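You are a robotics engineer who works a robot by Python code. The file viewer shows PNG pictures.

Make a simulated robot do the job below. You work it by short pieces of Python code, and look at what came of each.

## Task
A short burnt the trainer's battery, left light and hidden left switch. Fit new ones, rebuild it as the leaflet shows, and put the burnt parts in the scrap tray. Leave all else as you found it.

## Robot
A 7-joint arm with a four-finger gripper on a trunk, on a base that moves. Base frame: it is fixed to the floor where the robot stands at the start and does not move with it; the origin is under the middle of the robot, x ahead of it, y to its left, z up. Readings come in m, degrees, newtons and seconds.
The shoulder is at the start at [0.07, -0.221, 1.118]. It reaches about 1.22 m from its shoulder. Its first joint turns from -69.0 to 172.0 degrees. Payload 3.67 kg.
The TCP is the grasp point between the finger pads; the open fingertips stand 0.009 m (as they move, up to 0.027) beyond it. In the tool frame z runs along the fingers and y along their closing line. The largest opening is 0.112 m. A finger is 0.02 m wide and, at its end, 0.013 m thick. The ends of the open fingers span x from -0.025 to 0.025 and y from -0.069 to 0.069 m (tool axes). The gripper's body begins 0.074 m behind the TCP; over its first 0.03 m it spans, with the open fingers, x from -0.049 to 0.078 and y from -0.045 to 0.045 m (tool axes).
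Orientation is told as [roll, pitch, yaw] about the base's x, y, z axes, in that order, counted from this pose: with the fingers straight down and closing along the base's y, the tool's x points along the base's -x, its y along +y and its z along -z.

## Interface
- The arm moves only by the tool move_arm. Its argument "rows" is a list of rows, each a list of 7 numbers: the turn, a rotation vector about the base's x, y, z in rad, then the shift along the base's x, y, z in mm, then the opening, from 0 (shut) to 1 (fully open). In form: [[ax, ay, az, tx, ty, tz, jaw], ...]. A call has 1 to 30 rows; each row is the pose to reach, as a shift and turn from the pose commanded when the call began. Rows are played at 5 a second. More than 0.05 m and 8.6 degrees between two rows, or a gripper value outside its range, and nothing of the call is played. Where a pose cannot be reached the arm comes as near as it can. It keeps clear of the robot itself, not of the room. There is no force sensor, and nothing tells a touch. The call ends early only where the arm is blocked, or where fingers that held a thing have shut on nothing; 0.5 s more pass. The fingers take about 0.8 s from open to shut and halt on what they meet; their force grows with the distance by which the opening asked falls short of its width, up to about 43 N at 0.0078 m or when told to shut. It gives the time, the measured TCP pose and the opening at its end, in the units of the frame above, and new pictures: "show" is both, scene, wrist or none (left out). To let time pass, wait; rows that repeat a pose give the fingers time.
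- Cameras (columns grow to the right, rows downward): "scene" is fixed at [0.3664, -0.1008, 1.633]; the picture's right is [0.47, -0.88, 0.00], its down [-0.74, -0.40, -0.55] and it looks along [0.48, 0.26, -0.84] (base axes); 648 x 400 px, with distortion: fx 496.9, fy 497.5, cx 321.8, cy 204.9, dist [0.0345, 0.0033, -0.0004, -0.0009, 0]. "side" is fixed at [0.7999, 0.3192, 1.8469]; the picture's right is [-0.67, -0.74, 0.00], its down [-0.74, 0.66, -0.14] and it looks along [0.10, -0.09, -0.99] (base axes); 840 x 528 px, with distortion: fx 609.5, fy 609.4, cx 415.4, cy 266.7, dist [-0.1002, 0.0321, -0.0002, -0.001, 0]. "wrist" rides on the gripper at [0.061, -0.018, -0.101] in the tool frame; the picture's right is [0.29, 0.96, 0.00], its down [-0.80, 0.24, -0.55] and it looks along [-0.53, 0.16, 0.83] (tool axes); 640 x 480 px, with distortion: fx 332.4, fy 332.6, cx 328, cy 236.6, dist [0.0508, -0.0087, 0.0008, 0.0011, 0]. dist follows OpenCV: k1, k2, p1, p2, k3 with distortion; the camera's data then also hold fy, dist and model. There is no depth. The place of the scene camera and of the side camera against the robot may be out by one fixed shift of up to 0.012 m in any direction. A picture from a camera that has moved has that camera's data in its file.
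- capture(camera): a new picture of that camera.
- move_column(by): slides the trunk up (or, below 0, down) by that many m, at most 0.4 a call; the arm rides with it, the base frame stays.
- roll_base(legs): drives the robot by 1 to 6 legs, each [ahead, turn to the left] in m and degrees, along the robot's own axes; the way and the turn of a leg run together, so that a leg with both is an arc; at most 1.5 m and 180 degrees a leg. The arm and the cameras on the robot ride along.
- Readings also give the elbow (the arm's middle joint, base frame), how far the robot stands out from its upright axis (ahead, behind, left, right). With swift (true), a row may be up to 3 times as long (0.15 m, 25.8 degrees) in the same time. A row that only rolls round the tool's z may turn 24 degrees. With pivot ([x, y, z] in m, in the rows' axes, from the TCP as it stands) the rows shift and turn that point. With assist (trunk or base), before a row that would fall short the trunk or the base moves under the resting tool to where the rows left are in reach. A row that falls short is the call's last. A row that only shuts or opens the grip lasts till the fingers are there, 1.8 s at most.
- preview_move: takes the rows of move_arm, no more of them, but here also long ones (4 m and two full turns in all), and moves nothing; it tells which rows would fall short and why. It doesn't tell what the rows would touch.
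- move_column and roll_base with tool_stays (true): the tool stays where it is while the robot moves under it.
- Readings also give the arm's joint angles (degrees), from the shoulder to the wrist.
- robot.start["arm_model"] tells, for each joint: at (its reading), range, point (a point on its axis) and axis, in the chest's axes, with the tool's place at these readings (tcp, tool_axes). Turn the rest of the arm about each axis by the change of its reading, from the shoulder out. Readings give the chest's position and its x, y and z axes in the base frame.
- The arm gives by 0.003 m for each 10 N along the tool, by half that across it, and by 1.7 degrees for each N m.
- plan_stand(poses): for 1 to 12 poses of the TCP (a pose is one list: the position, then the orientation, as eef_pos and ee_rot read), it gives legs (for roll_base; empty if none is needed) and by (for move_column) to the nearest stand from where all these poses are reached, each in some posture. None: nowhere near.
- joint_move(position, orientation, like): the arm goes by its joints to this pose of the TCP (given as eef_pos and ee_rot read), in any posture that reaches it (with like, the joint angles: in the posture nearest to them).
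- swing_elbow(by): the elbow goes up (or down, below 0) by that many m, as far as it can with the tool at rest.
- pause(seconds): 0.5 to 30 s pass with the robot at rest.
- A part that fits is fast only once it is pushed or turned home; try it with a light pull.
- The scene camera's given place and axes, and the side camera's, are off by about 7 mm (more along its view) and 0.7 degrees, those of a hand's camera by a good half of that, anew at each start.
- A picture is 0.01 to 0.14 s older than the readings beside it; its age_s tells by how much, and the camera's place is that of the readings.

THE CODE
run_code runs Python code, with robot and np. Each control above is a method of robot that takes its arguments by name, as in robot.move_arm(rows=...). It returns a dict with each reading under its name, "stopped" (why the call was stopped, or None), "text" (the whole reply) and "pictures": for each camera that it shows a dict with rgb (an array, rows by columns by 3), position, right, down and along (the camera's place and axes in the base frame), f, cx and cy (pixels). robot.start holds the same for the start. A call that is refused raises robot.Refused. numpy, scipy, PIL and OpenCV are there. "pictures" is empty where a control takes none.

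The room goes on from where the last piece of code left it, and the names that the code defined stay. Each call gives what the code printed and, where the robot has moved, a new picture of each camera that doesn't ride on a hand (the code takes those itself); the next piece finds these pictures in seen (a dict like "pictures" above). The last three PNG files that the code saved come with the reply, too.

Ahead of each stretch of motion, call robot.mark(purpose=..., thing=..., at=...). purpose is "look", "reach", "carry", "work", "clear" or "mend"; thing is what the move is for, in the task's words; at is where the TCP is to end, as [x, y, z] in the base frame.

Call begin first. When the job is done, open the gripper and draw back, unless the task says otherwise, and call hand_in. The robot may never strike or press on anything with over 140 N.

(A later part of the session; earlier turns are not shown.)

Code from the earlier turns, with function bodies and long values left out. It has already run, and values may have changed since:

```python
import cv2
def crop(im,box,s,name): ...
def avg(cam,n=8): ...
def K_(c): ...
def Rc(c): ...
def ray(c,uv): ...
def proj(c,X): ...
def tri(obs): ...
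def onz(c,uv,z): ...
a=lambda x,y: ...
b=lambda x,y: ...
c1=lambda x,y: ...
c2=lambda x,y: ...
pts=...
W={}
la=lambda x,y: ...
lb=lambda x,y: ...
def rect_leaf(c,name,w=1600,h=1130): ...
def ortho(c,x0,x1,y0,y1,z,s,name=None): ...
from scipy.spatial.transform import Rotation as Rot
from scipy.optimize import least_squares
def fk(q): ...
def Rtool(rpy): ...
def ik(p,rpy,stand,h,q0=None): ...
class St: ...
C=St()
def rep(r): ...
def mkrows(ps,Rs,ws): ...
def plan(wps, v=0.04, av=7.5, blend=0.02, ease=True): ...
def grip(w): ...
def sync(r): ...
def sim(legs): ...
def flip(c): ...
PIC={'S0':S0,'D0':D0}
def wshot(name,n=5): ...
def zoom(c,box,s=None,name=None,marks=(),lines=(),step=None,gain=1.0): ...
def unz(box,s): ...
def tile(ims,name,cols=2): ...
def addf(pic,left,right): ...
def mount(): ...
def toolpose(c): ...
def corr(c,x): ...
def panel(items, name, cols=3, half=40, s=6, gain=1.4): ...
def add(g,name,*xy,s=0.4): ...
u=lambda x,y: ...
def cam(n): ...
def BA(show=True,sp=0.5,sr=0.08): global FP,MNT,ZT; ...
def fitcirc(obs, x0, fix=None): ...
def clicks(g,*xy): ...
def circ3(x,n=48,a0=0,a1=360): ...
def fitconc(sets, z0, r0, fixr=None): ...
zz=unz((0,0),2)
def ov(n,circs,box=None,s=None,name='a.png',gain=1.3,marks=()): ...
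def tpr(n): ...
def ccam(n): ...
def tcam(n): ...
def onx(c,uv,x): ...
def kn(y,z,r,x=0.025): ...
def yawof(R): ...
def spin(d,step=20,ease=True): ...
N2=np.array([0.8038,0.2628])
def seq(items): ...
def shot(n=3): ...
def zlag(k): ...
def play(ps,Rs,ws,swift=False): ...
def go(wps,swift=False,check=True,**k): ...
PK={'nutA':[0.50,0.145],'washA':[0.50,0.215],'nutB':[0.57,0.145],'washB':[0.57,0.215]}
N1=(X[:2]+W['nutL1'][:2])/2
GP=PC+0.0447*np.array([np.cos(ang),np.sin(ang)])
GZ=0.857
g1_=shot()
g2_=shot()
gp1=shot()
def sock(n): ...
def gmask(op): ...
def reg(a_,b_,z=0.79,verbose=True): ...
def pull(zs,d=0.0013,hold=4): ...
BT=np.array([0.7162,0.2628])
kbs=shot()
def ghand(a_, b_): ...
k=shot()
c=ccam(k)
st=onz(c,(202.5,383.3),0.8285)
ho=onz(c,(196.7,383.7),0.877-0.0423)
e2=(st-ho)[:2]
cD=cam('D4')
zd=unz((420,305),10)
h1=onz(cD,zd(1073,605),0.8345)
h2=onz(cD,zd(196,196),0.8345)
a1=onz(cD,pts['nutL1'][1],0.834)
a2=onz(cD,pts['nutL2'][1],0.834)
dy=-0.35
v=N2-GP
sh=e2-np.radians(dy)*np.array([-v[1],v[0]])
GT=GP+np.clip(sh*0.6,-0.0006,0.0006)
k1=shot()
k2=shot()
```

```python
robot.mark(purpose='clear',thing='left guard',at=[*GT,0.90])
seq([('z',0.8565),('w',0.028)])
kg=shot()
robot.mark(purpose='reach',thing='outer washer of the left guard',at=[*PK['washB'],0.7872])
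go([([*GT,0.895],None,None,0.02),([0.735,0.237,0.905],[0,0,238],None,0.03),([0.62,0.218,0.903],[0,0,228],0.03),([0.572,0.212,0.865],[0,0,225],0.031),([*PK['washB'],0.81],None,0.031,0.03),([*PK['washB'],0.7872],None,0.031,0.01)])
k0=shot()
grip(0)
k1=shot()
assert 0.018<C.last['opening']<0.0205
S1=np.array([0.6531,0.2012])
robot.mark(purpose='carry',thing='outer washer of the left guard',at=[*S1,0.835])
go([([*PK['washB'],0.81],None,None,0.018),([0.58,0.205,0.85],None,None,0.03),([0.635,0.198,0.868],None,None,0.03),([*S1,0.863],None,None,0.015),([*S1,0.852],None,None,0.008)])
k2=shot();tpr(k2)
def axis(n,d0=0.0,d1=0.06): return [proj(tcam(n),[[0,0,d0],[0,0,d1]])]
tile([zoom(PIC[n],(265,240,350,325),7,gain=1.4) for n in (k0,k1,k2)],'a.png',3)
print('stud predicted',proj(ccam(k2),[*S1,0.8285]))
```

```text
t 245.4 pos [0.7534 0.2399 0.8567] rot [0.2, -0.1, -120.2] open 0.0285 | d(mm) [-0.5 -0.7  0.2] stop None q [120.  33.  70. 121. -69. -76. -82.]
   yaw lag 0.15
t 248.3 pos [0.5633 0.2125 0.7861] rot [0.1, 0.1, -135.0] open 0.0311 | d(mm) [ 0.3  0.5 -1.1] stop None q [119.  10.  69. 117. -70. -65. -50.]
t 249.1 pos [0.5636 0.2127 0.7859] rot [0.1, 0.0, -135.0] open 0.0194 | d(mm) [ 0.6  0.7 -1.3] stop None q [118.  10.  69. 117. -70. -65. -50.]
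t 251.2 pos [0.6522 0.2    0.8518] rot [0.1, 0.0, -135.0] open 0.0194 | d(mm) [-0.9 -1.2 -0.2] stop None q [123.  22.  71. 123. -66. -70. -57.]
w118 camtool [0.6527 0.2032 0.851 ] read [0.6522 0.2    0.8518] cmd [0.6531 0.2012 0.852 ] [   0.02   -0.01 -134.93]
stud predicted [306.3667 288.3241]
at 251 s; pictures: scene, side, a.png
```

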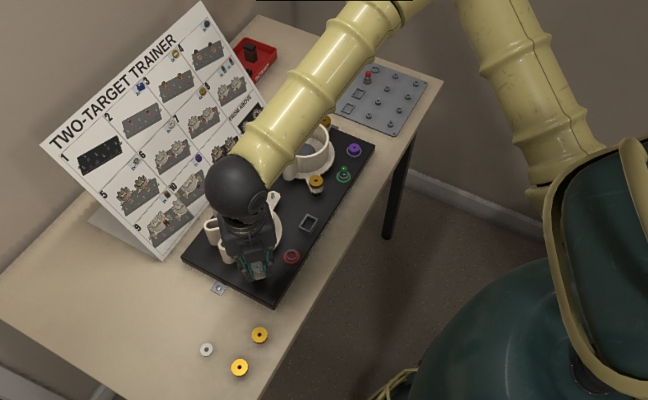

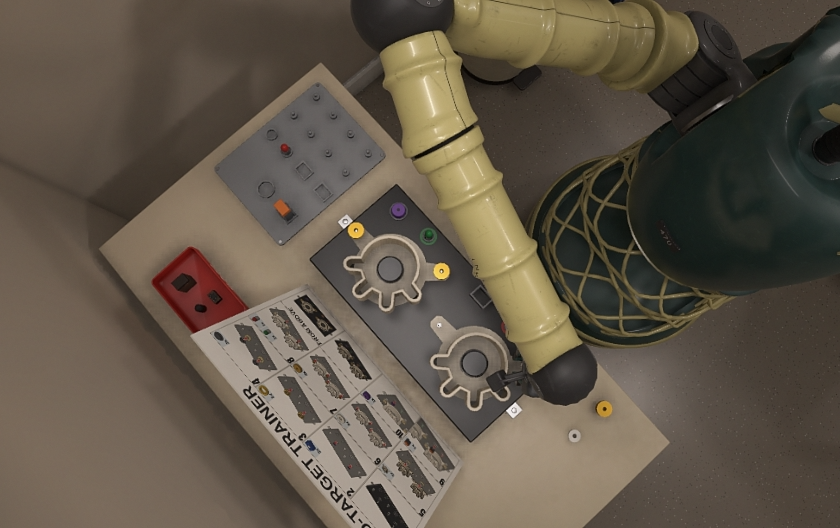

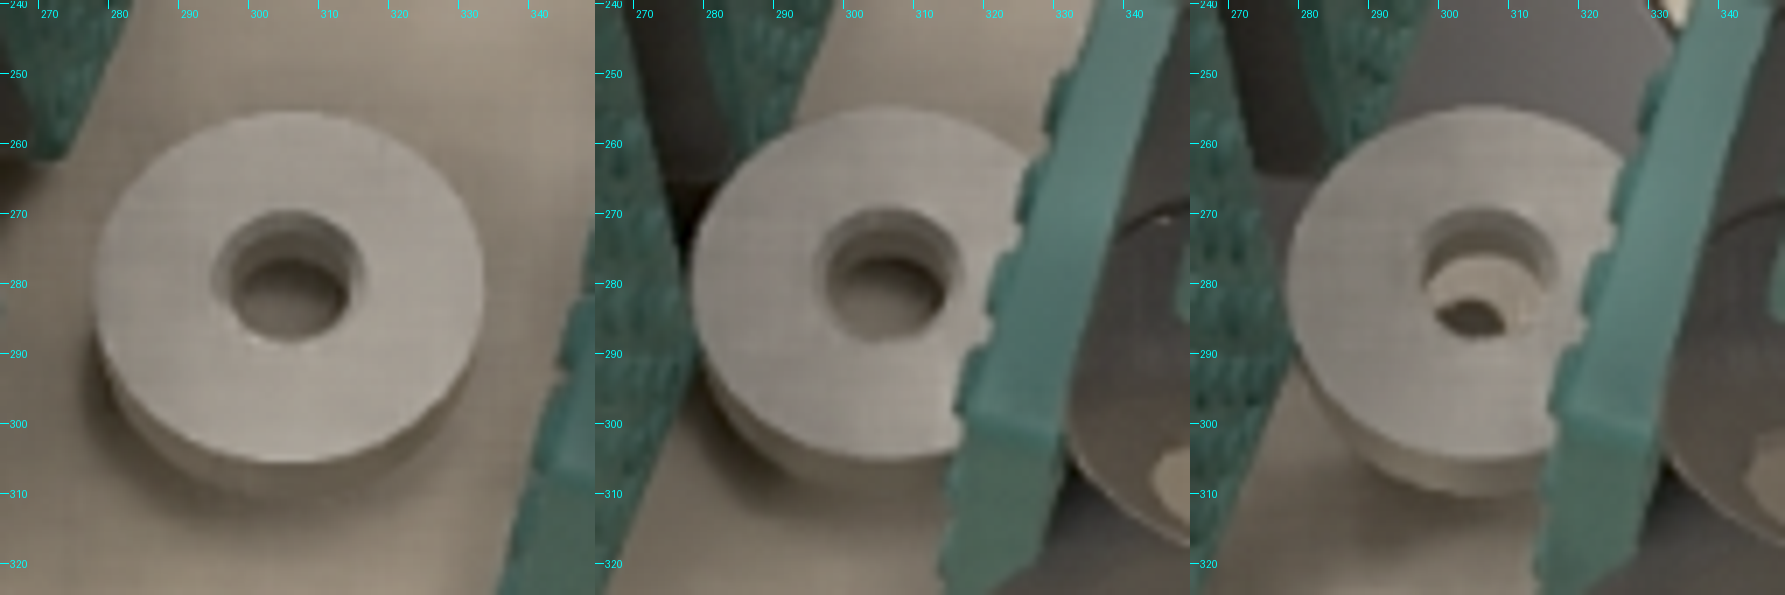

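```python
print(C.p, C.w, PK, W, N1, N2)
k=shot(); print(k); tpr(k)
zoom(PIC[k],(240,215,380,345),7,'a.png')
```

```text
[0.6531 0.2012 0.852 ] 0.0 {'nutA': [0.5, 0.145], 'washA': [0.5, 0.215], 'nutB': [0.563, 0.145], 'washB': [0.563, 0.212], 'guard': [0.519, 0.3375], 'btn': [0.795, 0.32], 'ring': [0.652, 0.305]} {'nutL1': array([0.6528, 0.2015, 0.8339]), 'nutL2': array([0.8038, 0.263 , 0.8339]), 'nutR1': array([0.8684, 0.2004, 0.8339]), 'nutR2': array([1.019, 0.262, 0.834]), 'btnL': array([0.7155, 0.2638, 0.8229]), 'purple': array([1.0025, 0.1798, 0.8059]), 'green': array([0.9332, 0.1705, 0.8153]), 'burntL': array([0.7187, 0.1724, 0.8106]), 'bat': array([0.79  , 0.176 , 0.8308]), 'cFL': array([0.616 , 0.1497, 0.7874]), 'cFR': array([1.0442, 0.1476, 0.7873]), 'cBL': array([0.6173, 0.3576, 0.7874]), 'screwL': array([0.6033, 0.2641, 0.7714]), 'newsw': array([1.2164, 0.3579, 0.7881]), 'newbat': array([1.1416, 0.3313, 0.8175]), 'newled': array([1.2305, 0.2552, 0.7996]), 'p1': array([1.2948, 0.3731, 0.7725]), 'p2': array([1.2937, 0.1271, 0.7725]), 'p3': array([1.107 , 0.1282, 0.7725]), 'p4': array([1.1088, 0.3745, 0.7725]), 'peg1': array([1.1256, 0.146 , 0.7873]), 'peg2': array([1.1259, 0.2009, 0.7873]), 'f1': array([0.7693, 0.3161, 0.8635]), 'f4': array([0.6409, 0.2649, 0.8627]), 'leafTR': array([1.0227, 0.5282, 1.0276]), 'leafBR': array([1.0218, 0.3799, 0.7653]), 'leafBL': array([0.6064, 0.3838, 0.757 ]), 'leafTL': array([0.6073, 0.5321, 1.0193]), 'b_lb': array([0.777 , 0.1837, 0.8338]), 'b_lf': array([0.7769, 0.1662, 0.8338]), 'b_rb': array([0.8035, 0.1837, 0.8338]), 'b_rf': array([0.8034, 0.1664, 0.8338]), 'h_lb': array([0.7729, 0.1879, 0.8045]), 'h_lf': array([0.773 , 0.1623, 0.8046]), 'h_rb': array([0.8077, 0.1876, 0.8045]), 'h_rf': array([0.8075, 0.162 , 0.8046]), 'hb_lf':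 array([0.7728, 0.1623, 0.7896]), 'peg3': array([1.1753, 0.1454, 0.7873]), 'peg4': array([1.1762, 0.2007, 0.7873]), 'peg5': array([1.2254, 0.1455, 0.7873]), 'peg6': array([1.2257, 0.2004, 0.7873]), 'peg7': array([1.2753, 0.1451, 0.7873]), 'peg8': array([1.2758, 0.1999, 0.7873])} [0.653  0.2014] [0.8038 0.2628]
w119
w119 camtool [0.6527 0.2032 0.851 ] read [0.6522 0.2    0.8518] cmd [0.6531 0.2012 0.852 ] [   0.02   -0.01 -134.93]
at 251 s; pictures: a.png
```

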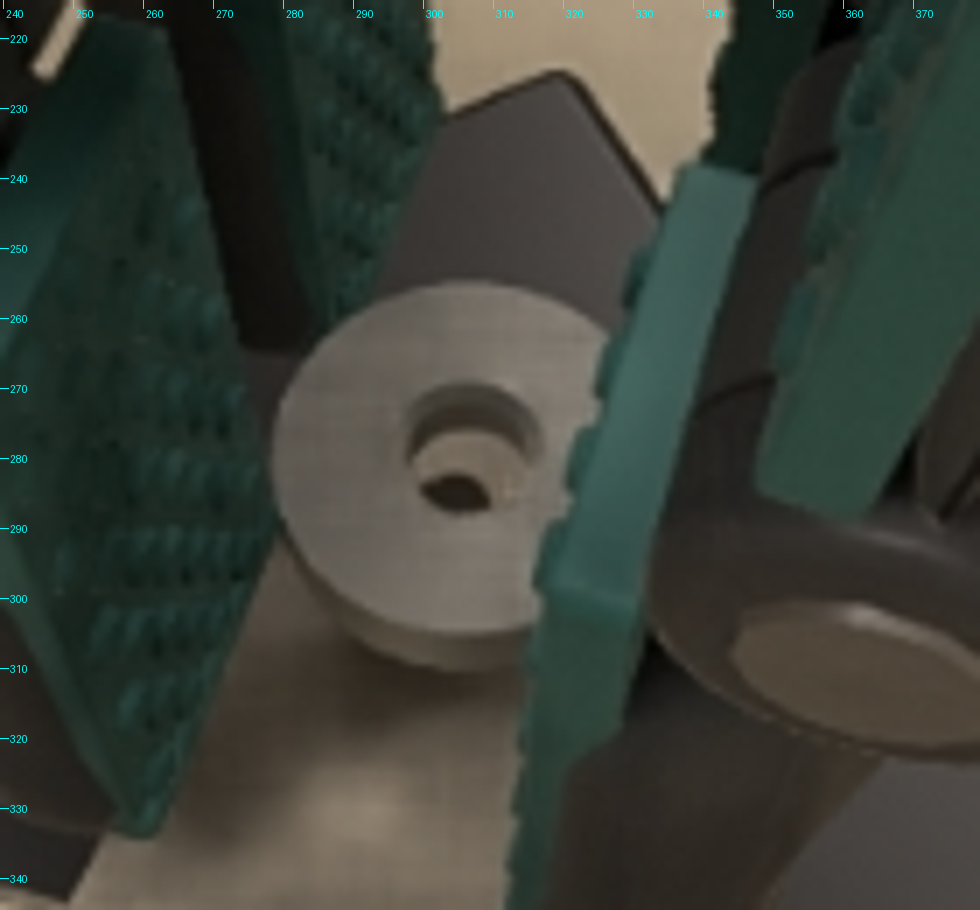

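```python
robot.mark(purpose='carry',thing='outer washer',at=[0.6533,0.2008,0.8348])
go([((0.6533,0.2008,0.850),None,None,0.004),((0.6533,0.2008,0.8348),None,None,0.004)])
k=shot(); tpr(k); print(zlag(k))
zoom(PIC[k],(240,215,380,345),7,'a.png')
```

```text
t 252.7 pos [0.6541 0.2004 0.8341] rot [0.1, 0.0, -135.0] open 0.0194 | d(mm) [ 0.8 -0.4 -0.7] stop None q [122.  22.  69. 123. -68. -69. -56.]
w120 camtool [0.6529 0.202  0.8346] read [0.6541 0.2004 0.8341] cmd [0.6533 0.2008 0.8348] [   0.07   -0.05 -134.99]
0.00043898202338010783
at 253 s; pictures: scene, side, a.png
```

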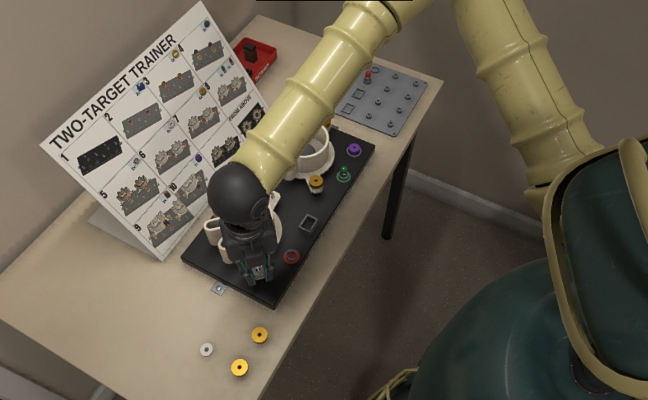

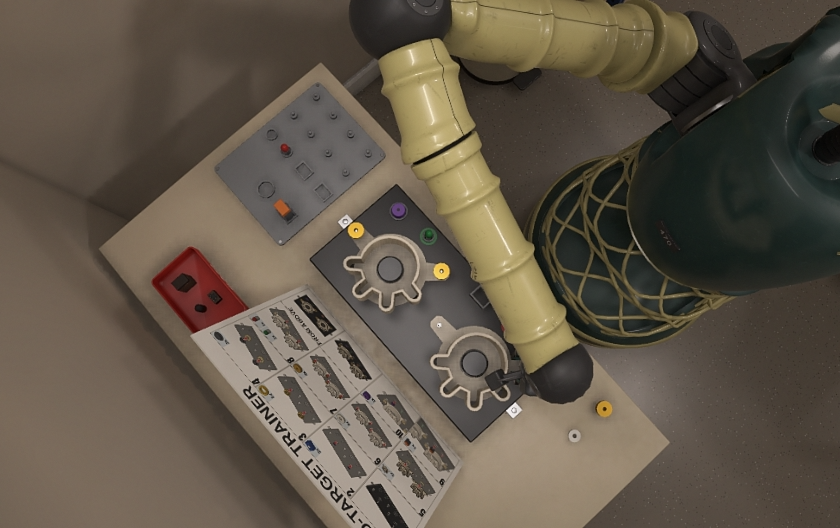

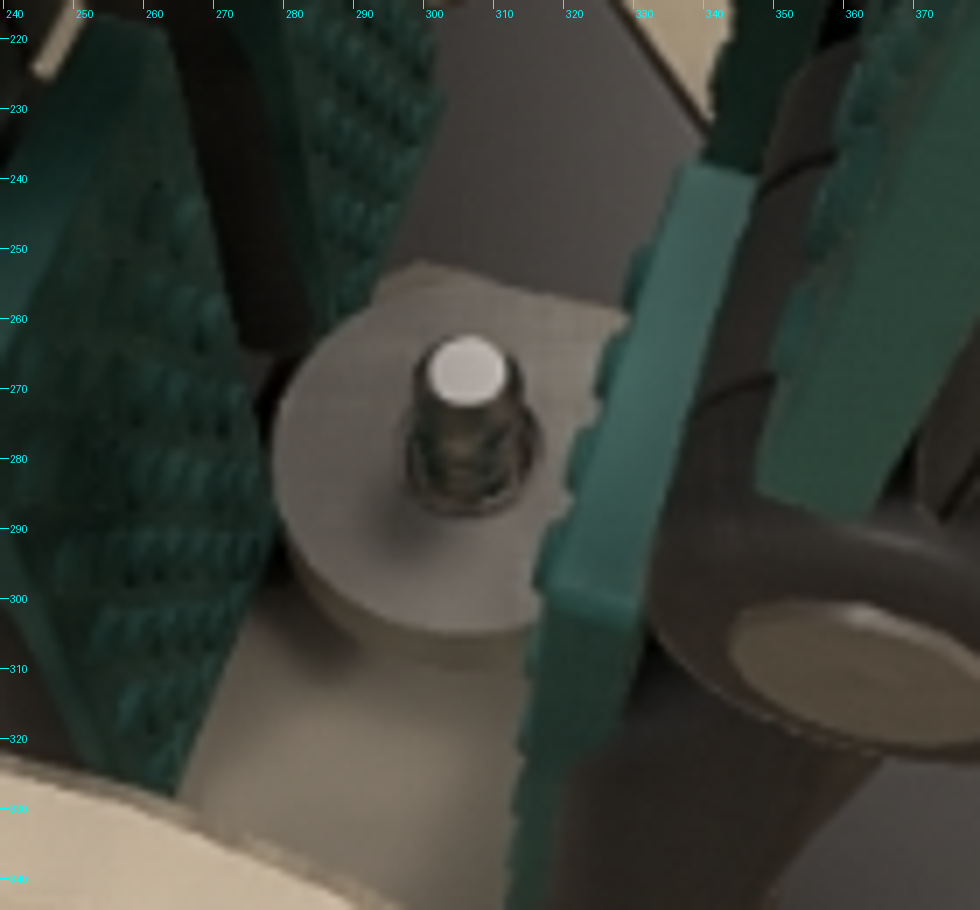

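```python
robot.mark(purpose='clear',thing='outer washer',at=[0.6533,0.2008,0.86])
grip(0.030)
robot.mark(purpose='reach',thing='inner washer',at=[0.50,0.215,0.7872])
go([((0.6533,0.2008,0.858),None,None,0.015),((0.63,0.197,0.875),(0,0,222),0.031,0.03),((0.52,0.212,0.85),(0,0,190),0.031),((0.50,0.215,0.802),(0,0,185),0.031,0.025)])
k=shot(); tpr(k)
ov(k,[(0.50,0.215,0.7715,0.011)],(230,215,390,365),6)
```

```text
t 253.3 pos [0.6521 0.1995 0.8348] rot [0.1, 0.0, -135.0] open 0.0305 | d(mm) [-1.2 -1.3  0. ] stop None q [122.  22.  69. 123. -68. -68. -56.]
t 256.0 pos [0.4983 0.2136 0.8033] rot [0.0, 0.2, -174.9] open 0.0305 | d(mm) [-1.7 -1.4  1.3] stop None q [124.   1.  67. 112. -62. -60. -12.]
w121 camtool [0.4979 0.2163 0.803 ] read [0.4983 0.2136 0.8033] cmd [0.5   0.215 0.802] [  -0.06    0.22 -174.94]
at 256 s; pictures: scene, side, a.png
```

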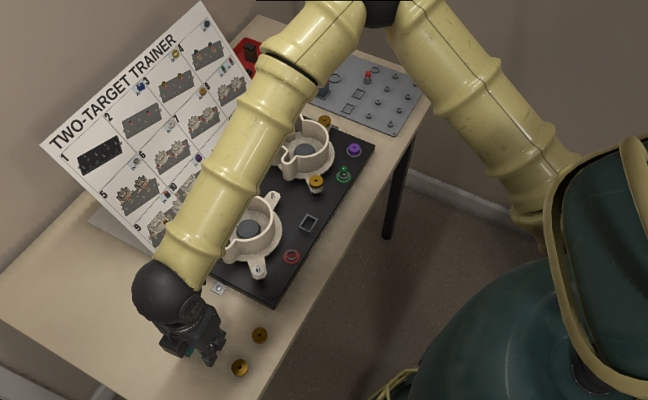

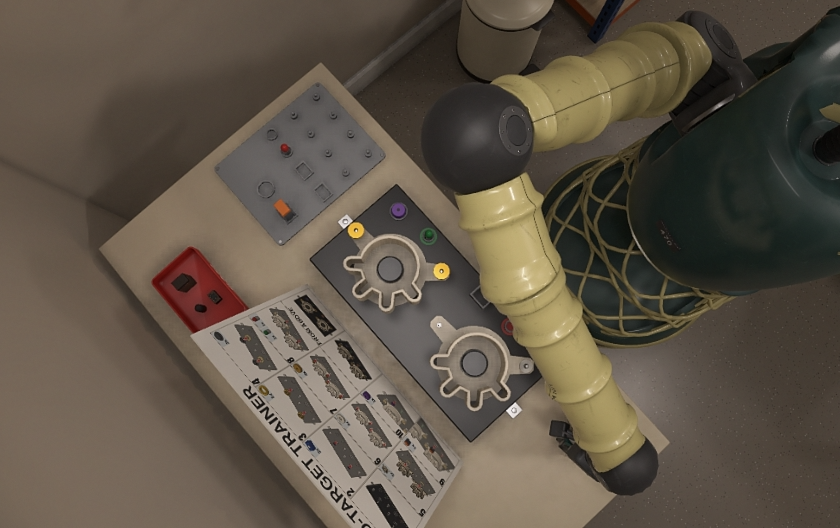

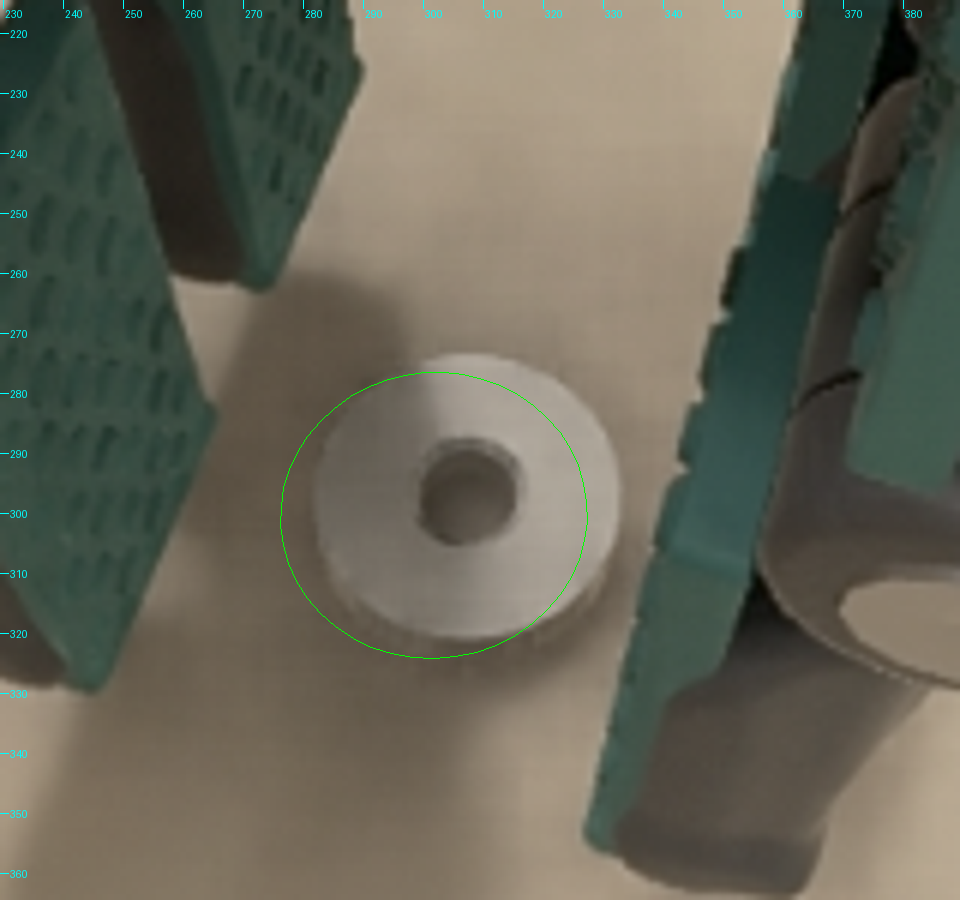

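```python
u=unz((230,215),6)(468,491)
print(u, onz(ccam(k),u,0.7712), proj(ccam(k),(0.5,0.215,0.7712)))
```

```text
(307.5, 296.3333333333333) [0.5002 0.2155 0.7712] [306.5155 295.5034]
at 256 s; pictures: none, as the robot has not moved
```

```python
go([((0.5001,0.2153,0.7872),None,None,0.007)])
grip(0)
k=shot(); tpr(k)
zoom(PIC[k],(240,215,380,345),7,'a.png')
```

```text
t 257.1 pos [0.4988 0.2153 0.7875] rot [0.0, 0.1, -174.8] open 0.0305 | d(mm) [-1.3  0.   0.3] stop None q [124.   1.  66. 112. -63. -59. -12.]
t 257.9 pos [0.499  0.2155 0.7873] rot [0.0, 0.1, -175.1] open 0.0189 | d(mm) [-1.1  0.2  0.1] stop None q [124.   1.  66. 112. -63. -58. -11.]
w122 camtool [0.4996 0.217  0.7883] read [0.499  0.2155 0.7873] cmd [0.5001 0.2153 0.7872] [   0.1    -0.01 -175.16]
at 258 s; pictures: scene, side, a.png
```

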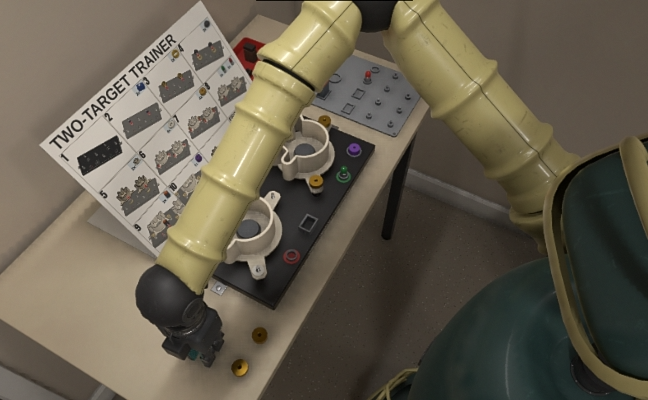

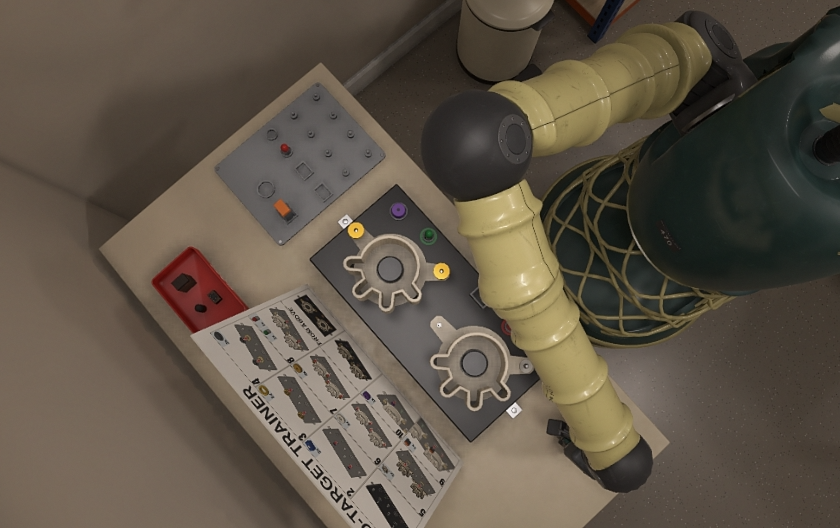

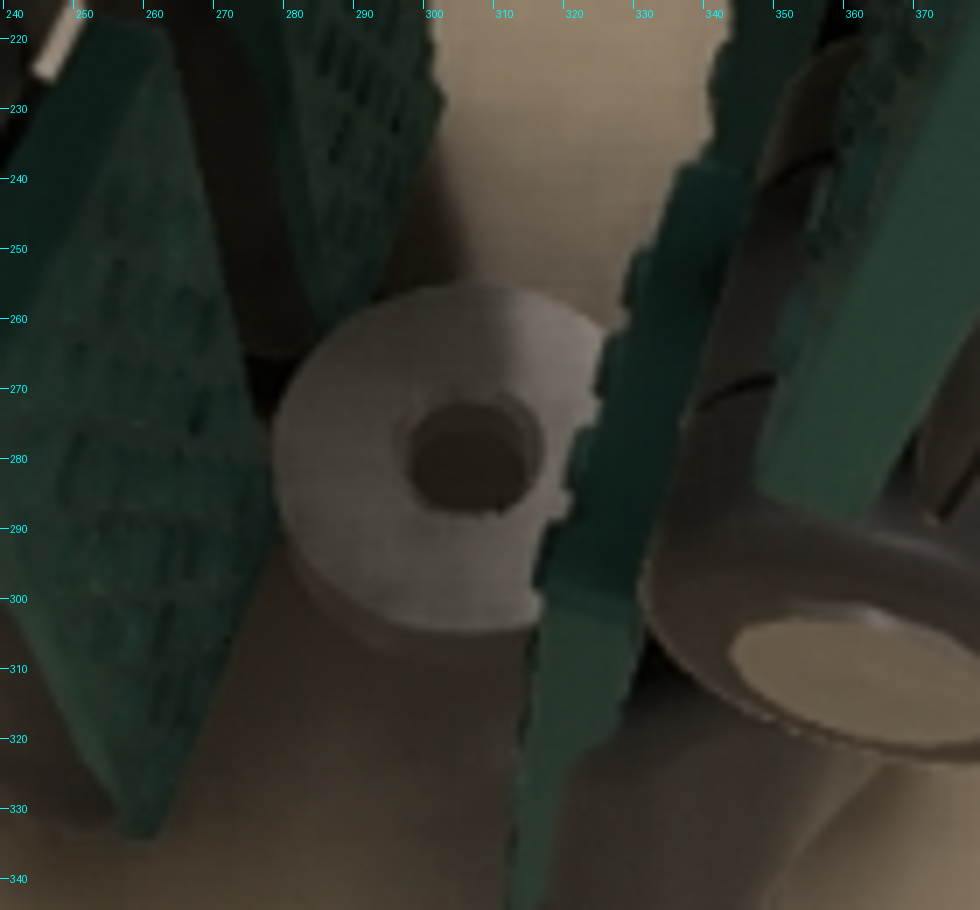

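```python
robot.mark(purpose='carry',thing='inner washer',at=[0.804,0.2625,0.8348])
go([((0.502,0.2153,0.81),None,None,0.02),((0.56,0.218,0.89),None,None),((0.63,0.225,0.905),None,None),((0.78,0.258,0.905),None,None),((0.804,0.2625,0.89),None,None,0.025),((0.804,0.2625,0.852),None,None,0.015)])
k=shot(); tpr(k)
zoom(PIC[k],(240,215,380,345),7,'a.png',marks=[proj(ccam(k),(0.804,0.2625,0.8285))])
```

```text
t 261.3 pos [0.8038 0.2608 0.8518] rot [0.0, 0.2, -175.2] open 0.0189 | d(mm) [-0.2 -1.7 -0.2] stop None q [127.  34.  60. 119. -66. -71. -35.]
w123 camtool [0.8059 0.2639 0.8537] read [0.8038 0.2608 0.8518] cmd [0.804  0.2625 0.852 ] [   0.01   -0.01 -175.11]
at 261 s; pictures: scene, side, a.png
```

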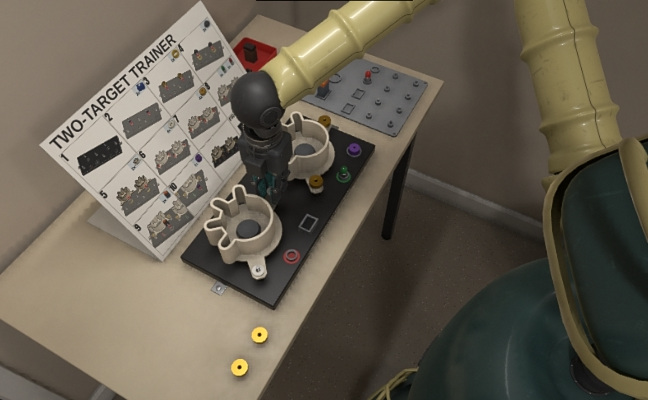

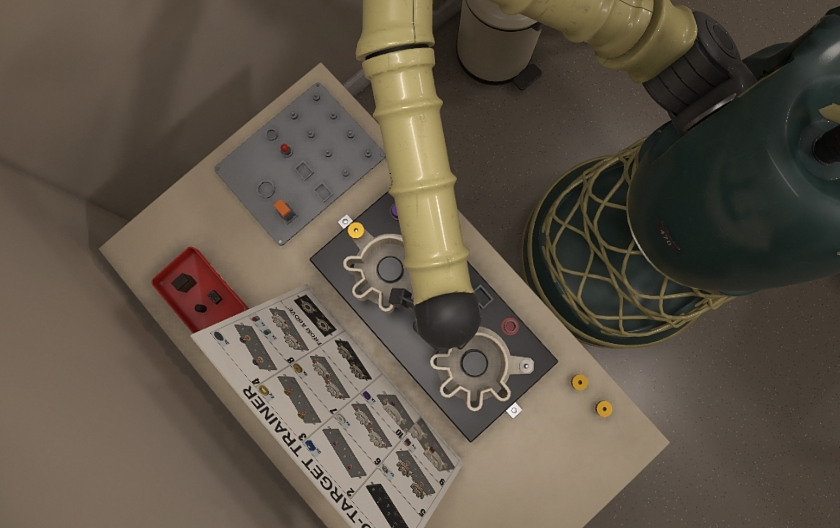

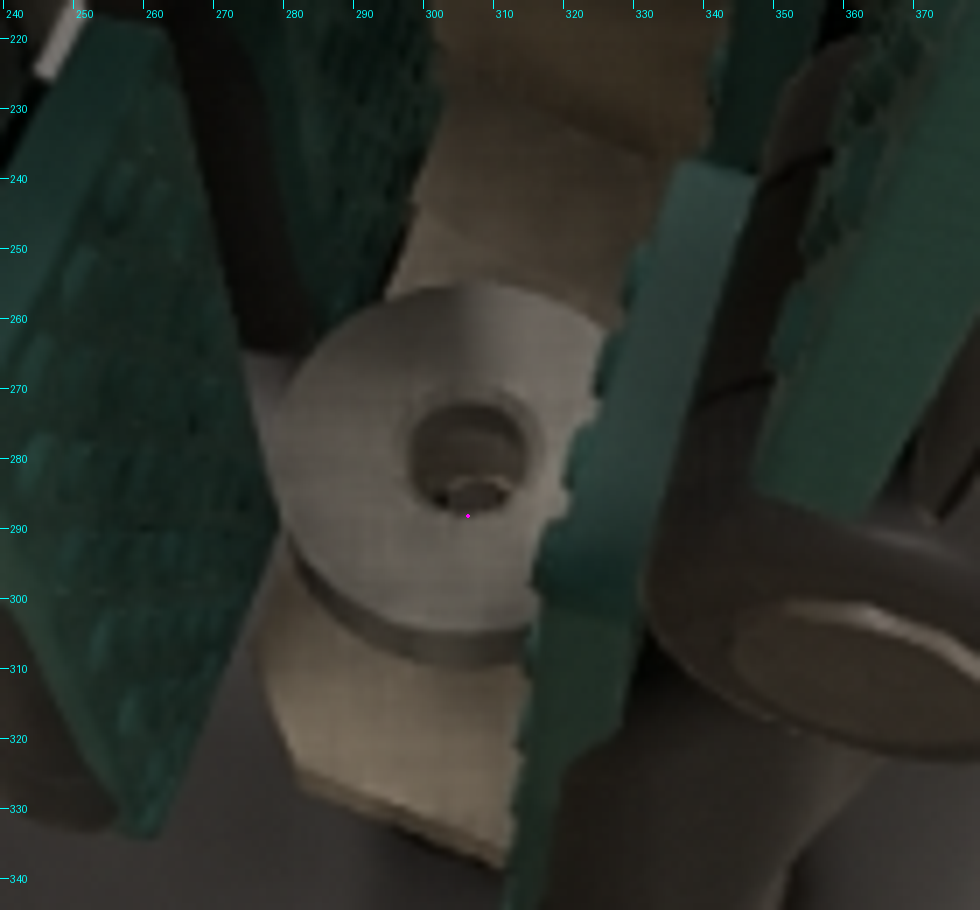

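```python
print(onz(ccam(k),(308,287.7),0.8285))
go([((0.8039,0.263,0.850),None,None,0.004),((0.8039,0.263,0.8348),None,None,0.004)])
k=shot(); tpr(k); print(zlag(k))
zoom(PIC[k],(240,215,380,345),7,'a.png',gain=1.4,marks=[proj(ccam(k),(0.8039,0.263,0.8285))])
```

```text
[0.8035 0.263  0.8285]
t 262.7 pos [0.8038 0.2632 0.8348] rot [0.0, 0.1, -175.1] open 0.0189 | d(mm) [-0.1  0.2  0. ] stop None q [126.  34.  59. 119. -67. -69. -35.]
w124 camtool [0.8051 0.2646 0.836 ] read [0.8038 0.2632 0.8348] cmd [0.8039 0.263  0.8348] [   0.02    0.06 -175.2 ]
-0.0005928786910149864
at 263 s; pictures: scene, side, a.png
```

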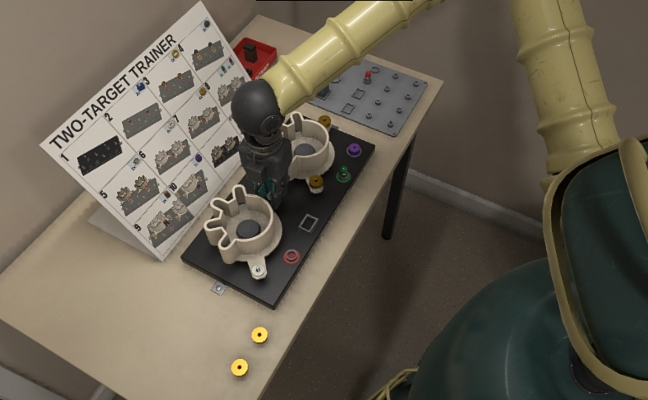

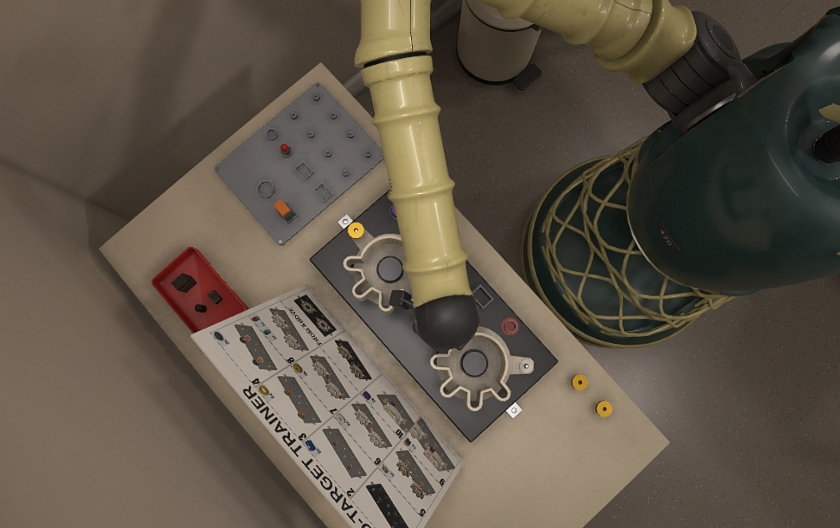

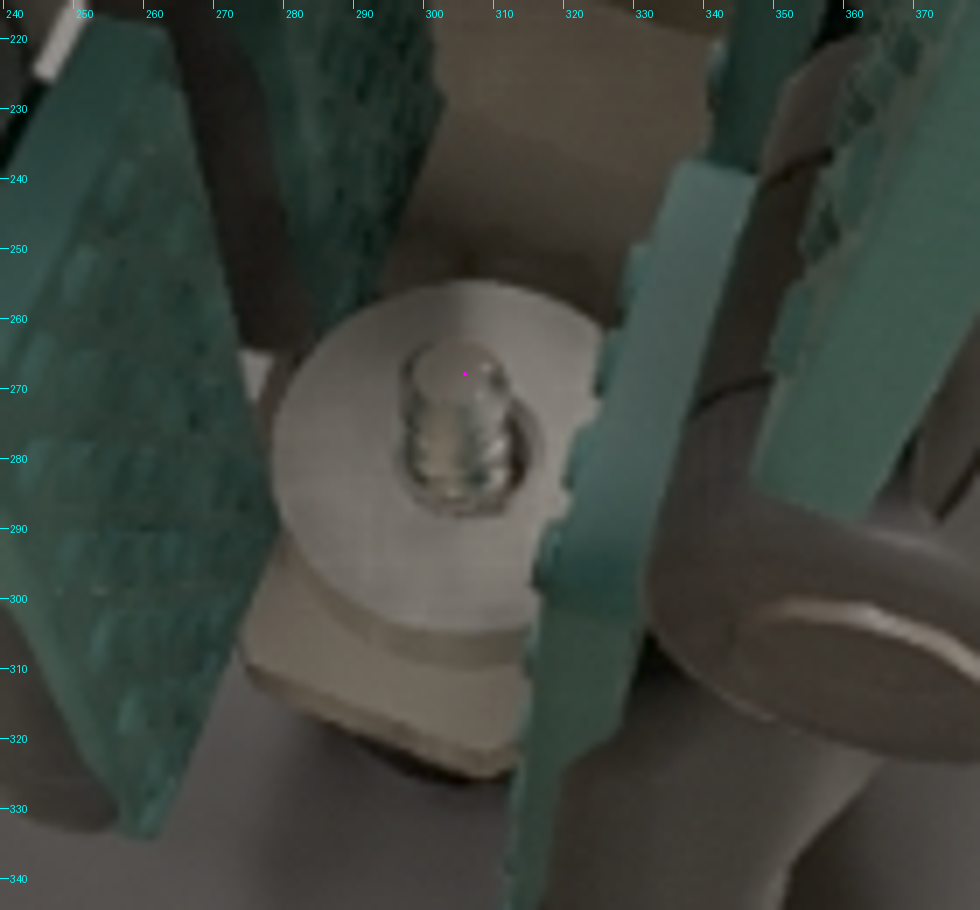

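```python
robot.mark(purpose='clear',thing='inner washer',at=[0.8039,0.263,0.89])
grip(0.030)
robot.mark(purpose='reach',thing='outer nut',at=[0.563,0.145,0.793])
go([((0.8039,0.263,0.85),None,None,0.015),((0.8039,0.262,0.888),None,None,0.03),((0.775,0.245,0.905),(0,0,190),0.036),((0.62,0.17,0.895),(0,0,225),0.036),((0.57,0.148,0.855),(0,0,238),0.036),((0.563,0.145,0.812),(0,0,240),0.036,0.022)])
k=shot(); tpr(k)
zoom(PIC[k],(230,215,390,365),6,'a.png',gain=1.2,lines=[proj(ccam(k),circ3((0.563,0.145,0.781,0.0135)))],marks=[proj(ccam(k),(0.563,0.145,0.781))])
```

```text
t 263.5 pos [0.8041 0.2632 0.8347] rot [0.0, 0.1, -175.1] open 0.0303 | d(mm) [ 0.2  0.2 -0.1] stop None q [126.  34.  59. 119. -67. -69. -35.]
t 266.6 pos [0.5631 0.1448 0.8131] rot [0.1, 0.0, -119.9] open 0.0358 | d(mm) [ 0.1 -0.2  1.1] stop None q [120.  11.  73. 125. -70. -66. -58.]
w125 camtool [0.562  0.147  0.8136] read [0.5631 0.1448 0.8131] cmd [0.563 0.145 0.812] [   0.09   -0.02 -119.94]
at 267 s; pictures: scene, side, a.png
```

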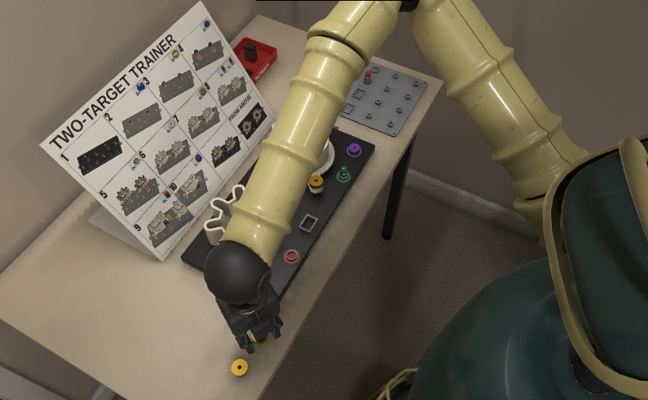

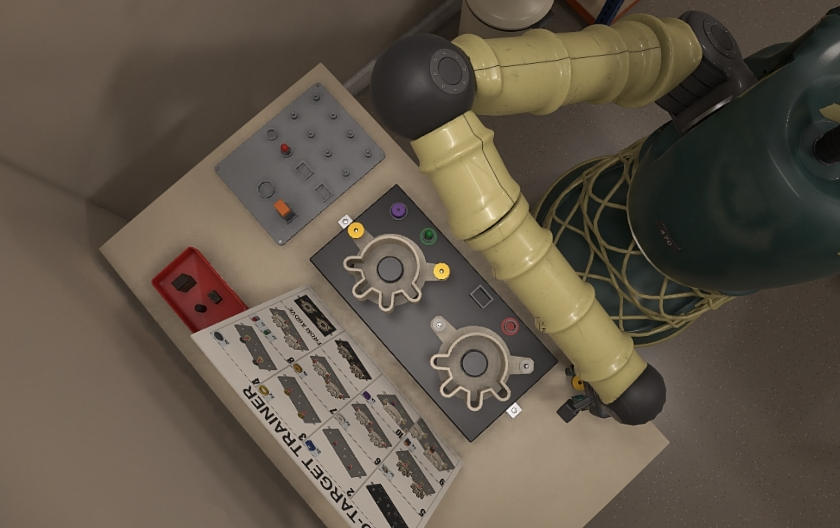

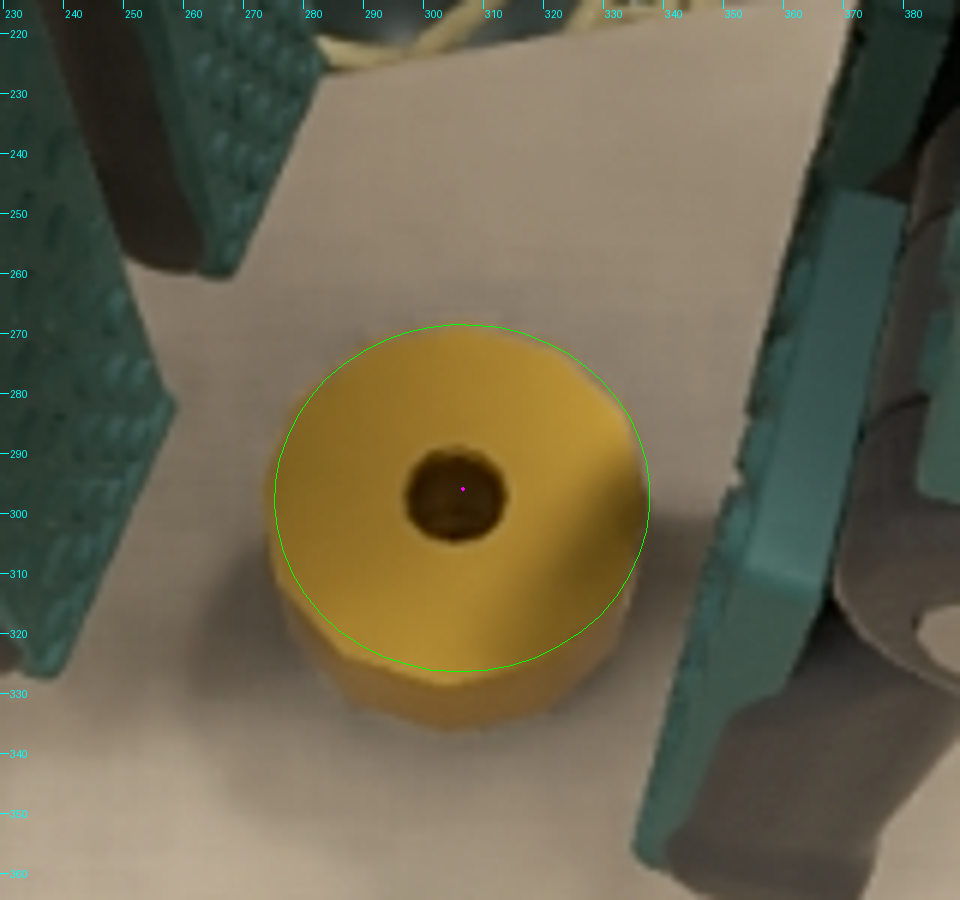

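```python
go([((0.5632,0.1449,0.793),None,None,0.008)])
grip(0)
k=shot(); tpr(k)
zoom(PIC[k],(240,215,380,345),7,'a.png',gain=1.2,marks=[proj(ccam(k),(0.5632,0.1449,0.781))])
```

```text
t 267.6 pos [0.5632 0.1438 0.792 ] rot [0.1, 0.0, -120.0] open 0.0358 | d(mm) [ 0.  -1.1 -1. ] stop None q [120.  10.  71. 125. -71. -64. -57.]
t 268.2 pos [0.5634 0.1438 0.7918] rot [0.1, 0.0, -120.0] open 0.0251 | d(mm) [ 0.2 -1.1 -1.2] stop None q [120.  11.  71. 125. -71. -64. -57.]
w126 camtool [0.5639 0.1468 0.793 ] read [0.5634 0.1438 0.7918] cmd [0.5632 0.1449 0.793 ] [   0.15   -0.   -119.96]
at 268 s; pictures: scene, side, a.png
```

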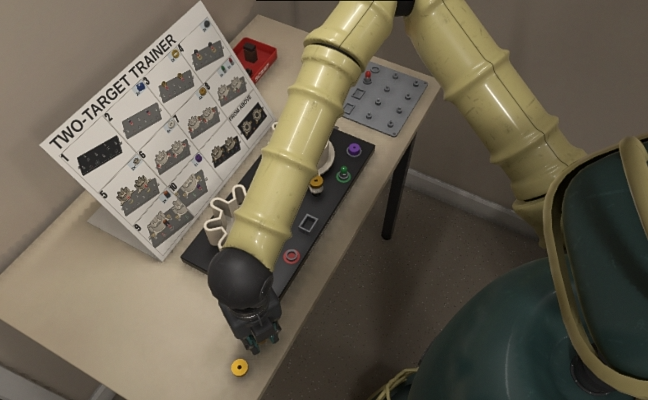

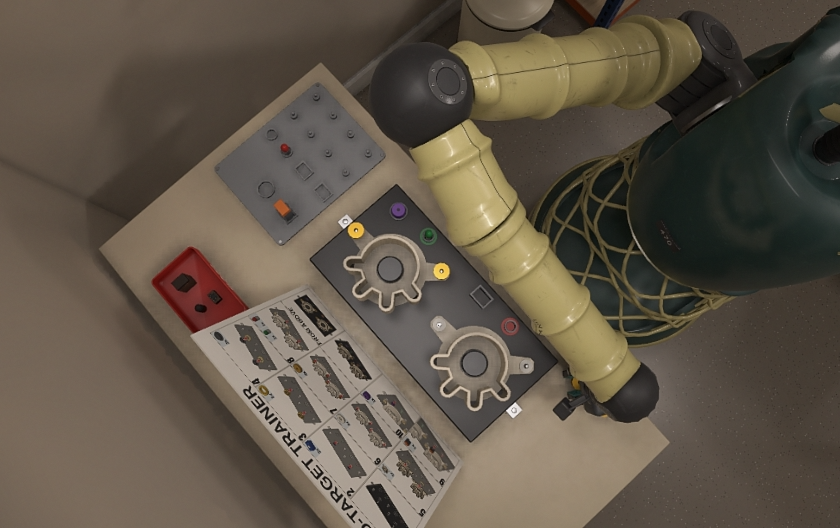

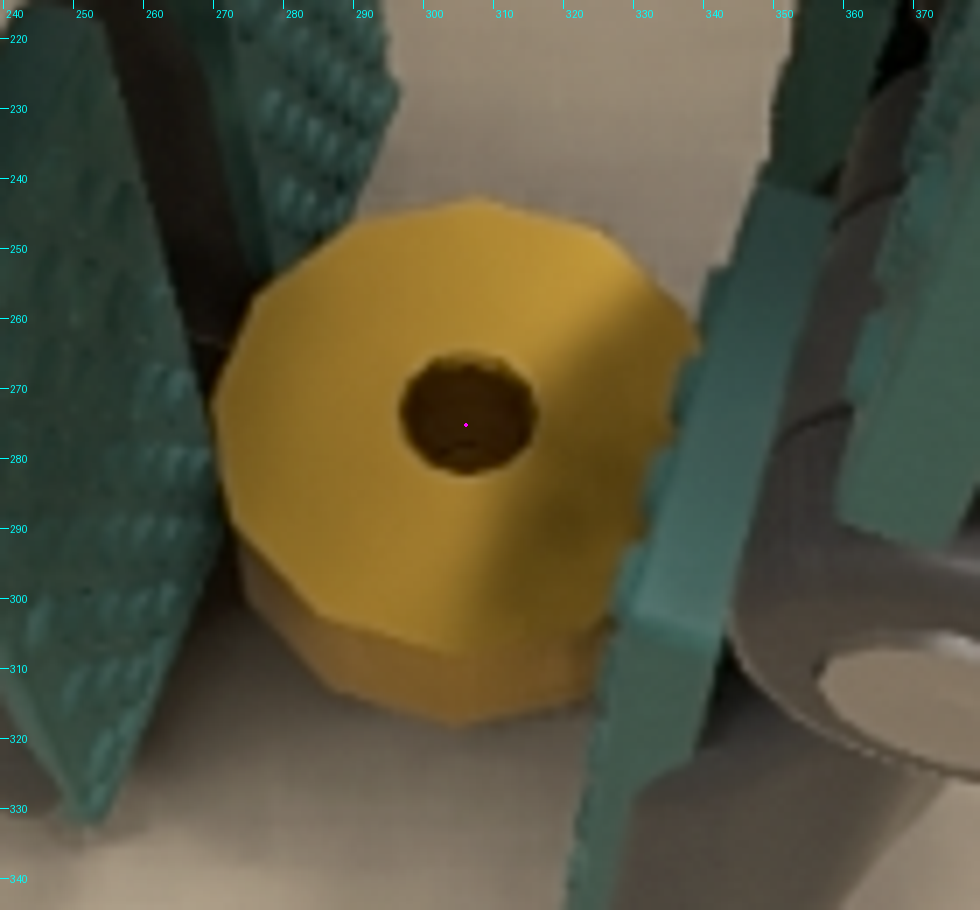

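```python
N1=np.array([0.6532,0.2009])
robot.mark(purpose='carry',thing='outer nut',at=[*N1,0.848])
go([((0.565,0.146,0.815),(0,0,248),None,0.02),((0.60,0.168,0.868),(0,0,290),None,0.03),((0.645,0.196,0.878),(0,0,326),None,0.025),((*N1,0.872),(0,0,330),None,0.012),((*N1,0.859),(0,0,330),None,0.007)],av=13,swift=True)
k=shot(); tpr(k)
zoom(PIC[k],(200,175,420,385),5,'a.png',gain=1.3,marks=[proj(ccam(k),(*N1,0.8285))],lines=[proj(ccam(k),circ3((*N1,0.8195,0.011)))])
```

```text
t 271.0 pos [0.6531 0.2008 0.8591] rot [-0.1, -0.1, -30.2] open 0.0251 | d(mm) [-0.1 -0.1  0.1] stop None q [ 111.   25.   83.  122.  -72.  -82. -157.]
w127 camtool [0.6519 0.2018 0.8589] read [0.6531 0.2008 0.8591] cmd [0.6532 0.2009 0.859 ] [ -0.07  -0.03 -30.28]
at 271 s; pictures: scene, side, a.png
```

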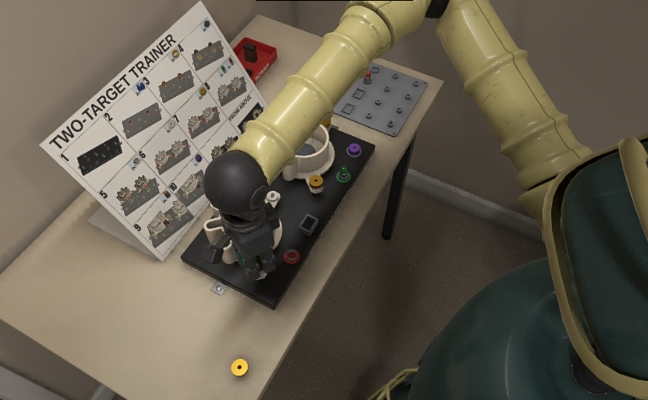

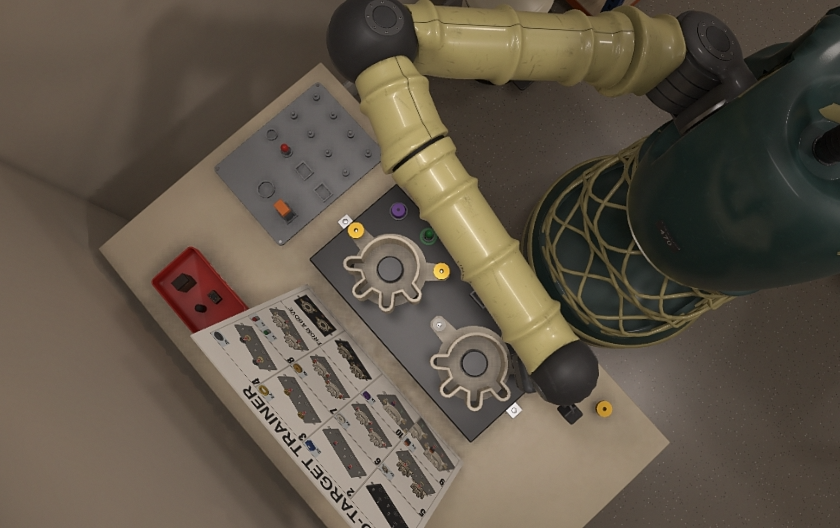

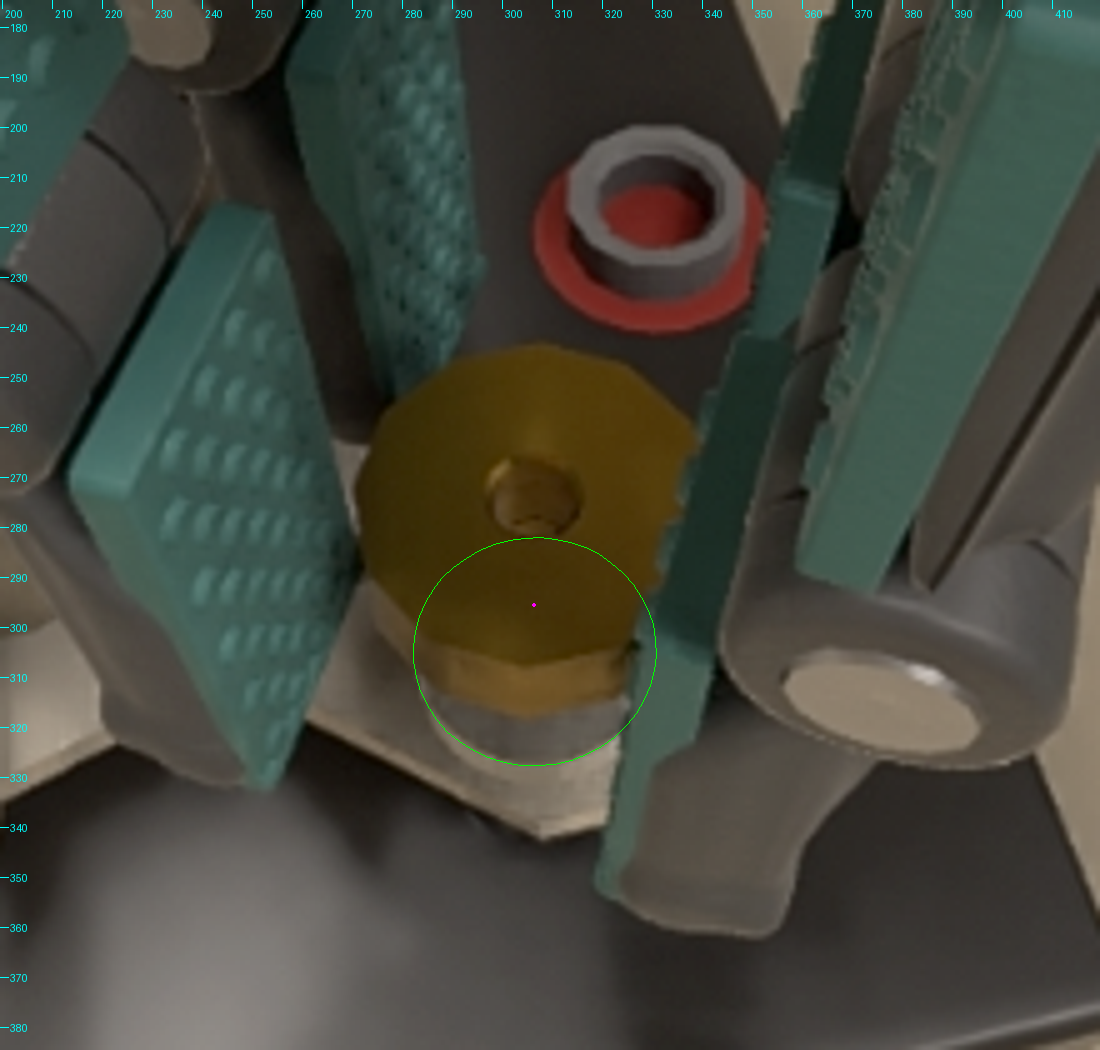

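```python
ka=k
go([((*N1,0.8470),None,None,0.003)])
k=shot(); tpr(k); print(zlag(k)); reg(ka,k)
zoom(PIC[k],(240,215,380,345),7,'a.png',gain=1.5)
```

```text
t 272.2 pos [0.6534 0.2002 0.8493] rot [-0.1, -0.1, -30.2] open 0.0251 | d(mm) [ 0.2 -0.7  2.3] stop None q [ 111.   24.   82.  123.  -73.  -81. -157.]
w128 camtool [0.6526 0.2024 0.8486] read [0.6534 0.2002 0.8493] cmd [0.6532 0.2009 0.847 ] [ -0.08  -0.1  -30.28]
-0.0019630501280920587
w127 -> w128 moved mm [ 0.68  2.4  -9.94] deg [-1.92  0.59 -0.2 ] cmd [  0.   0. -12.] n 72 med 1.92
at 272 s; pictures: scene, side, a.png
```

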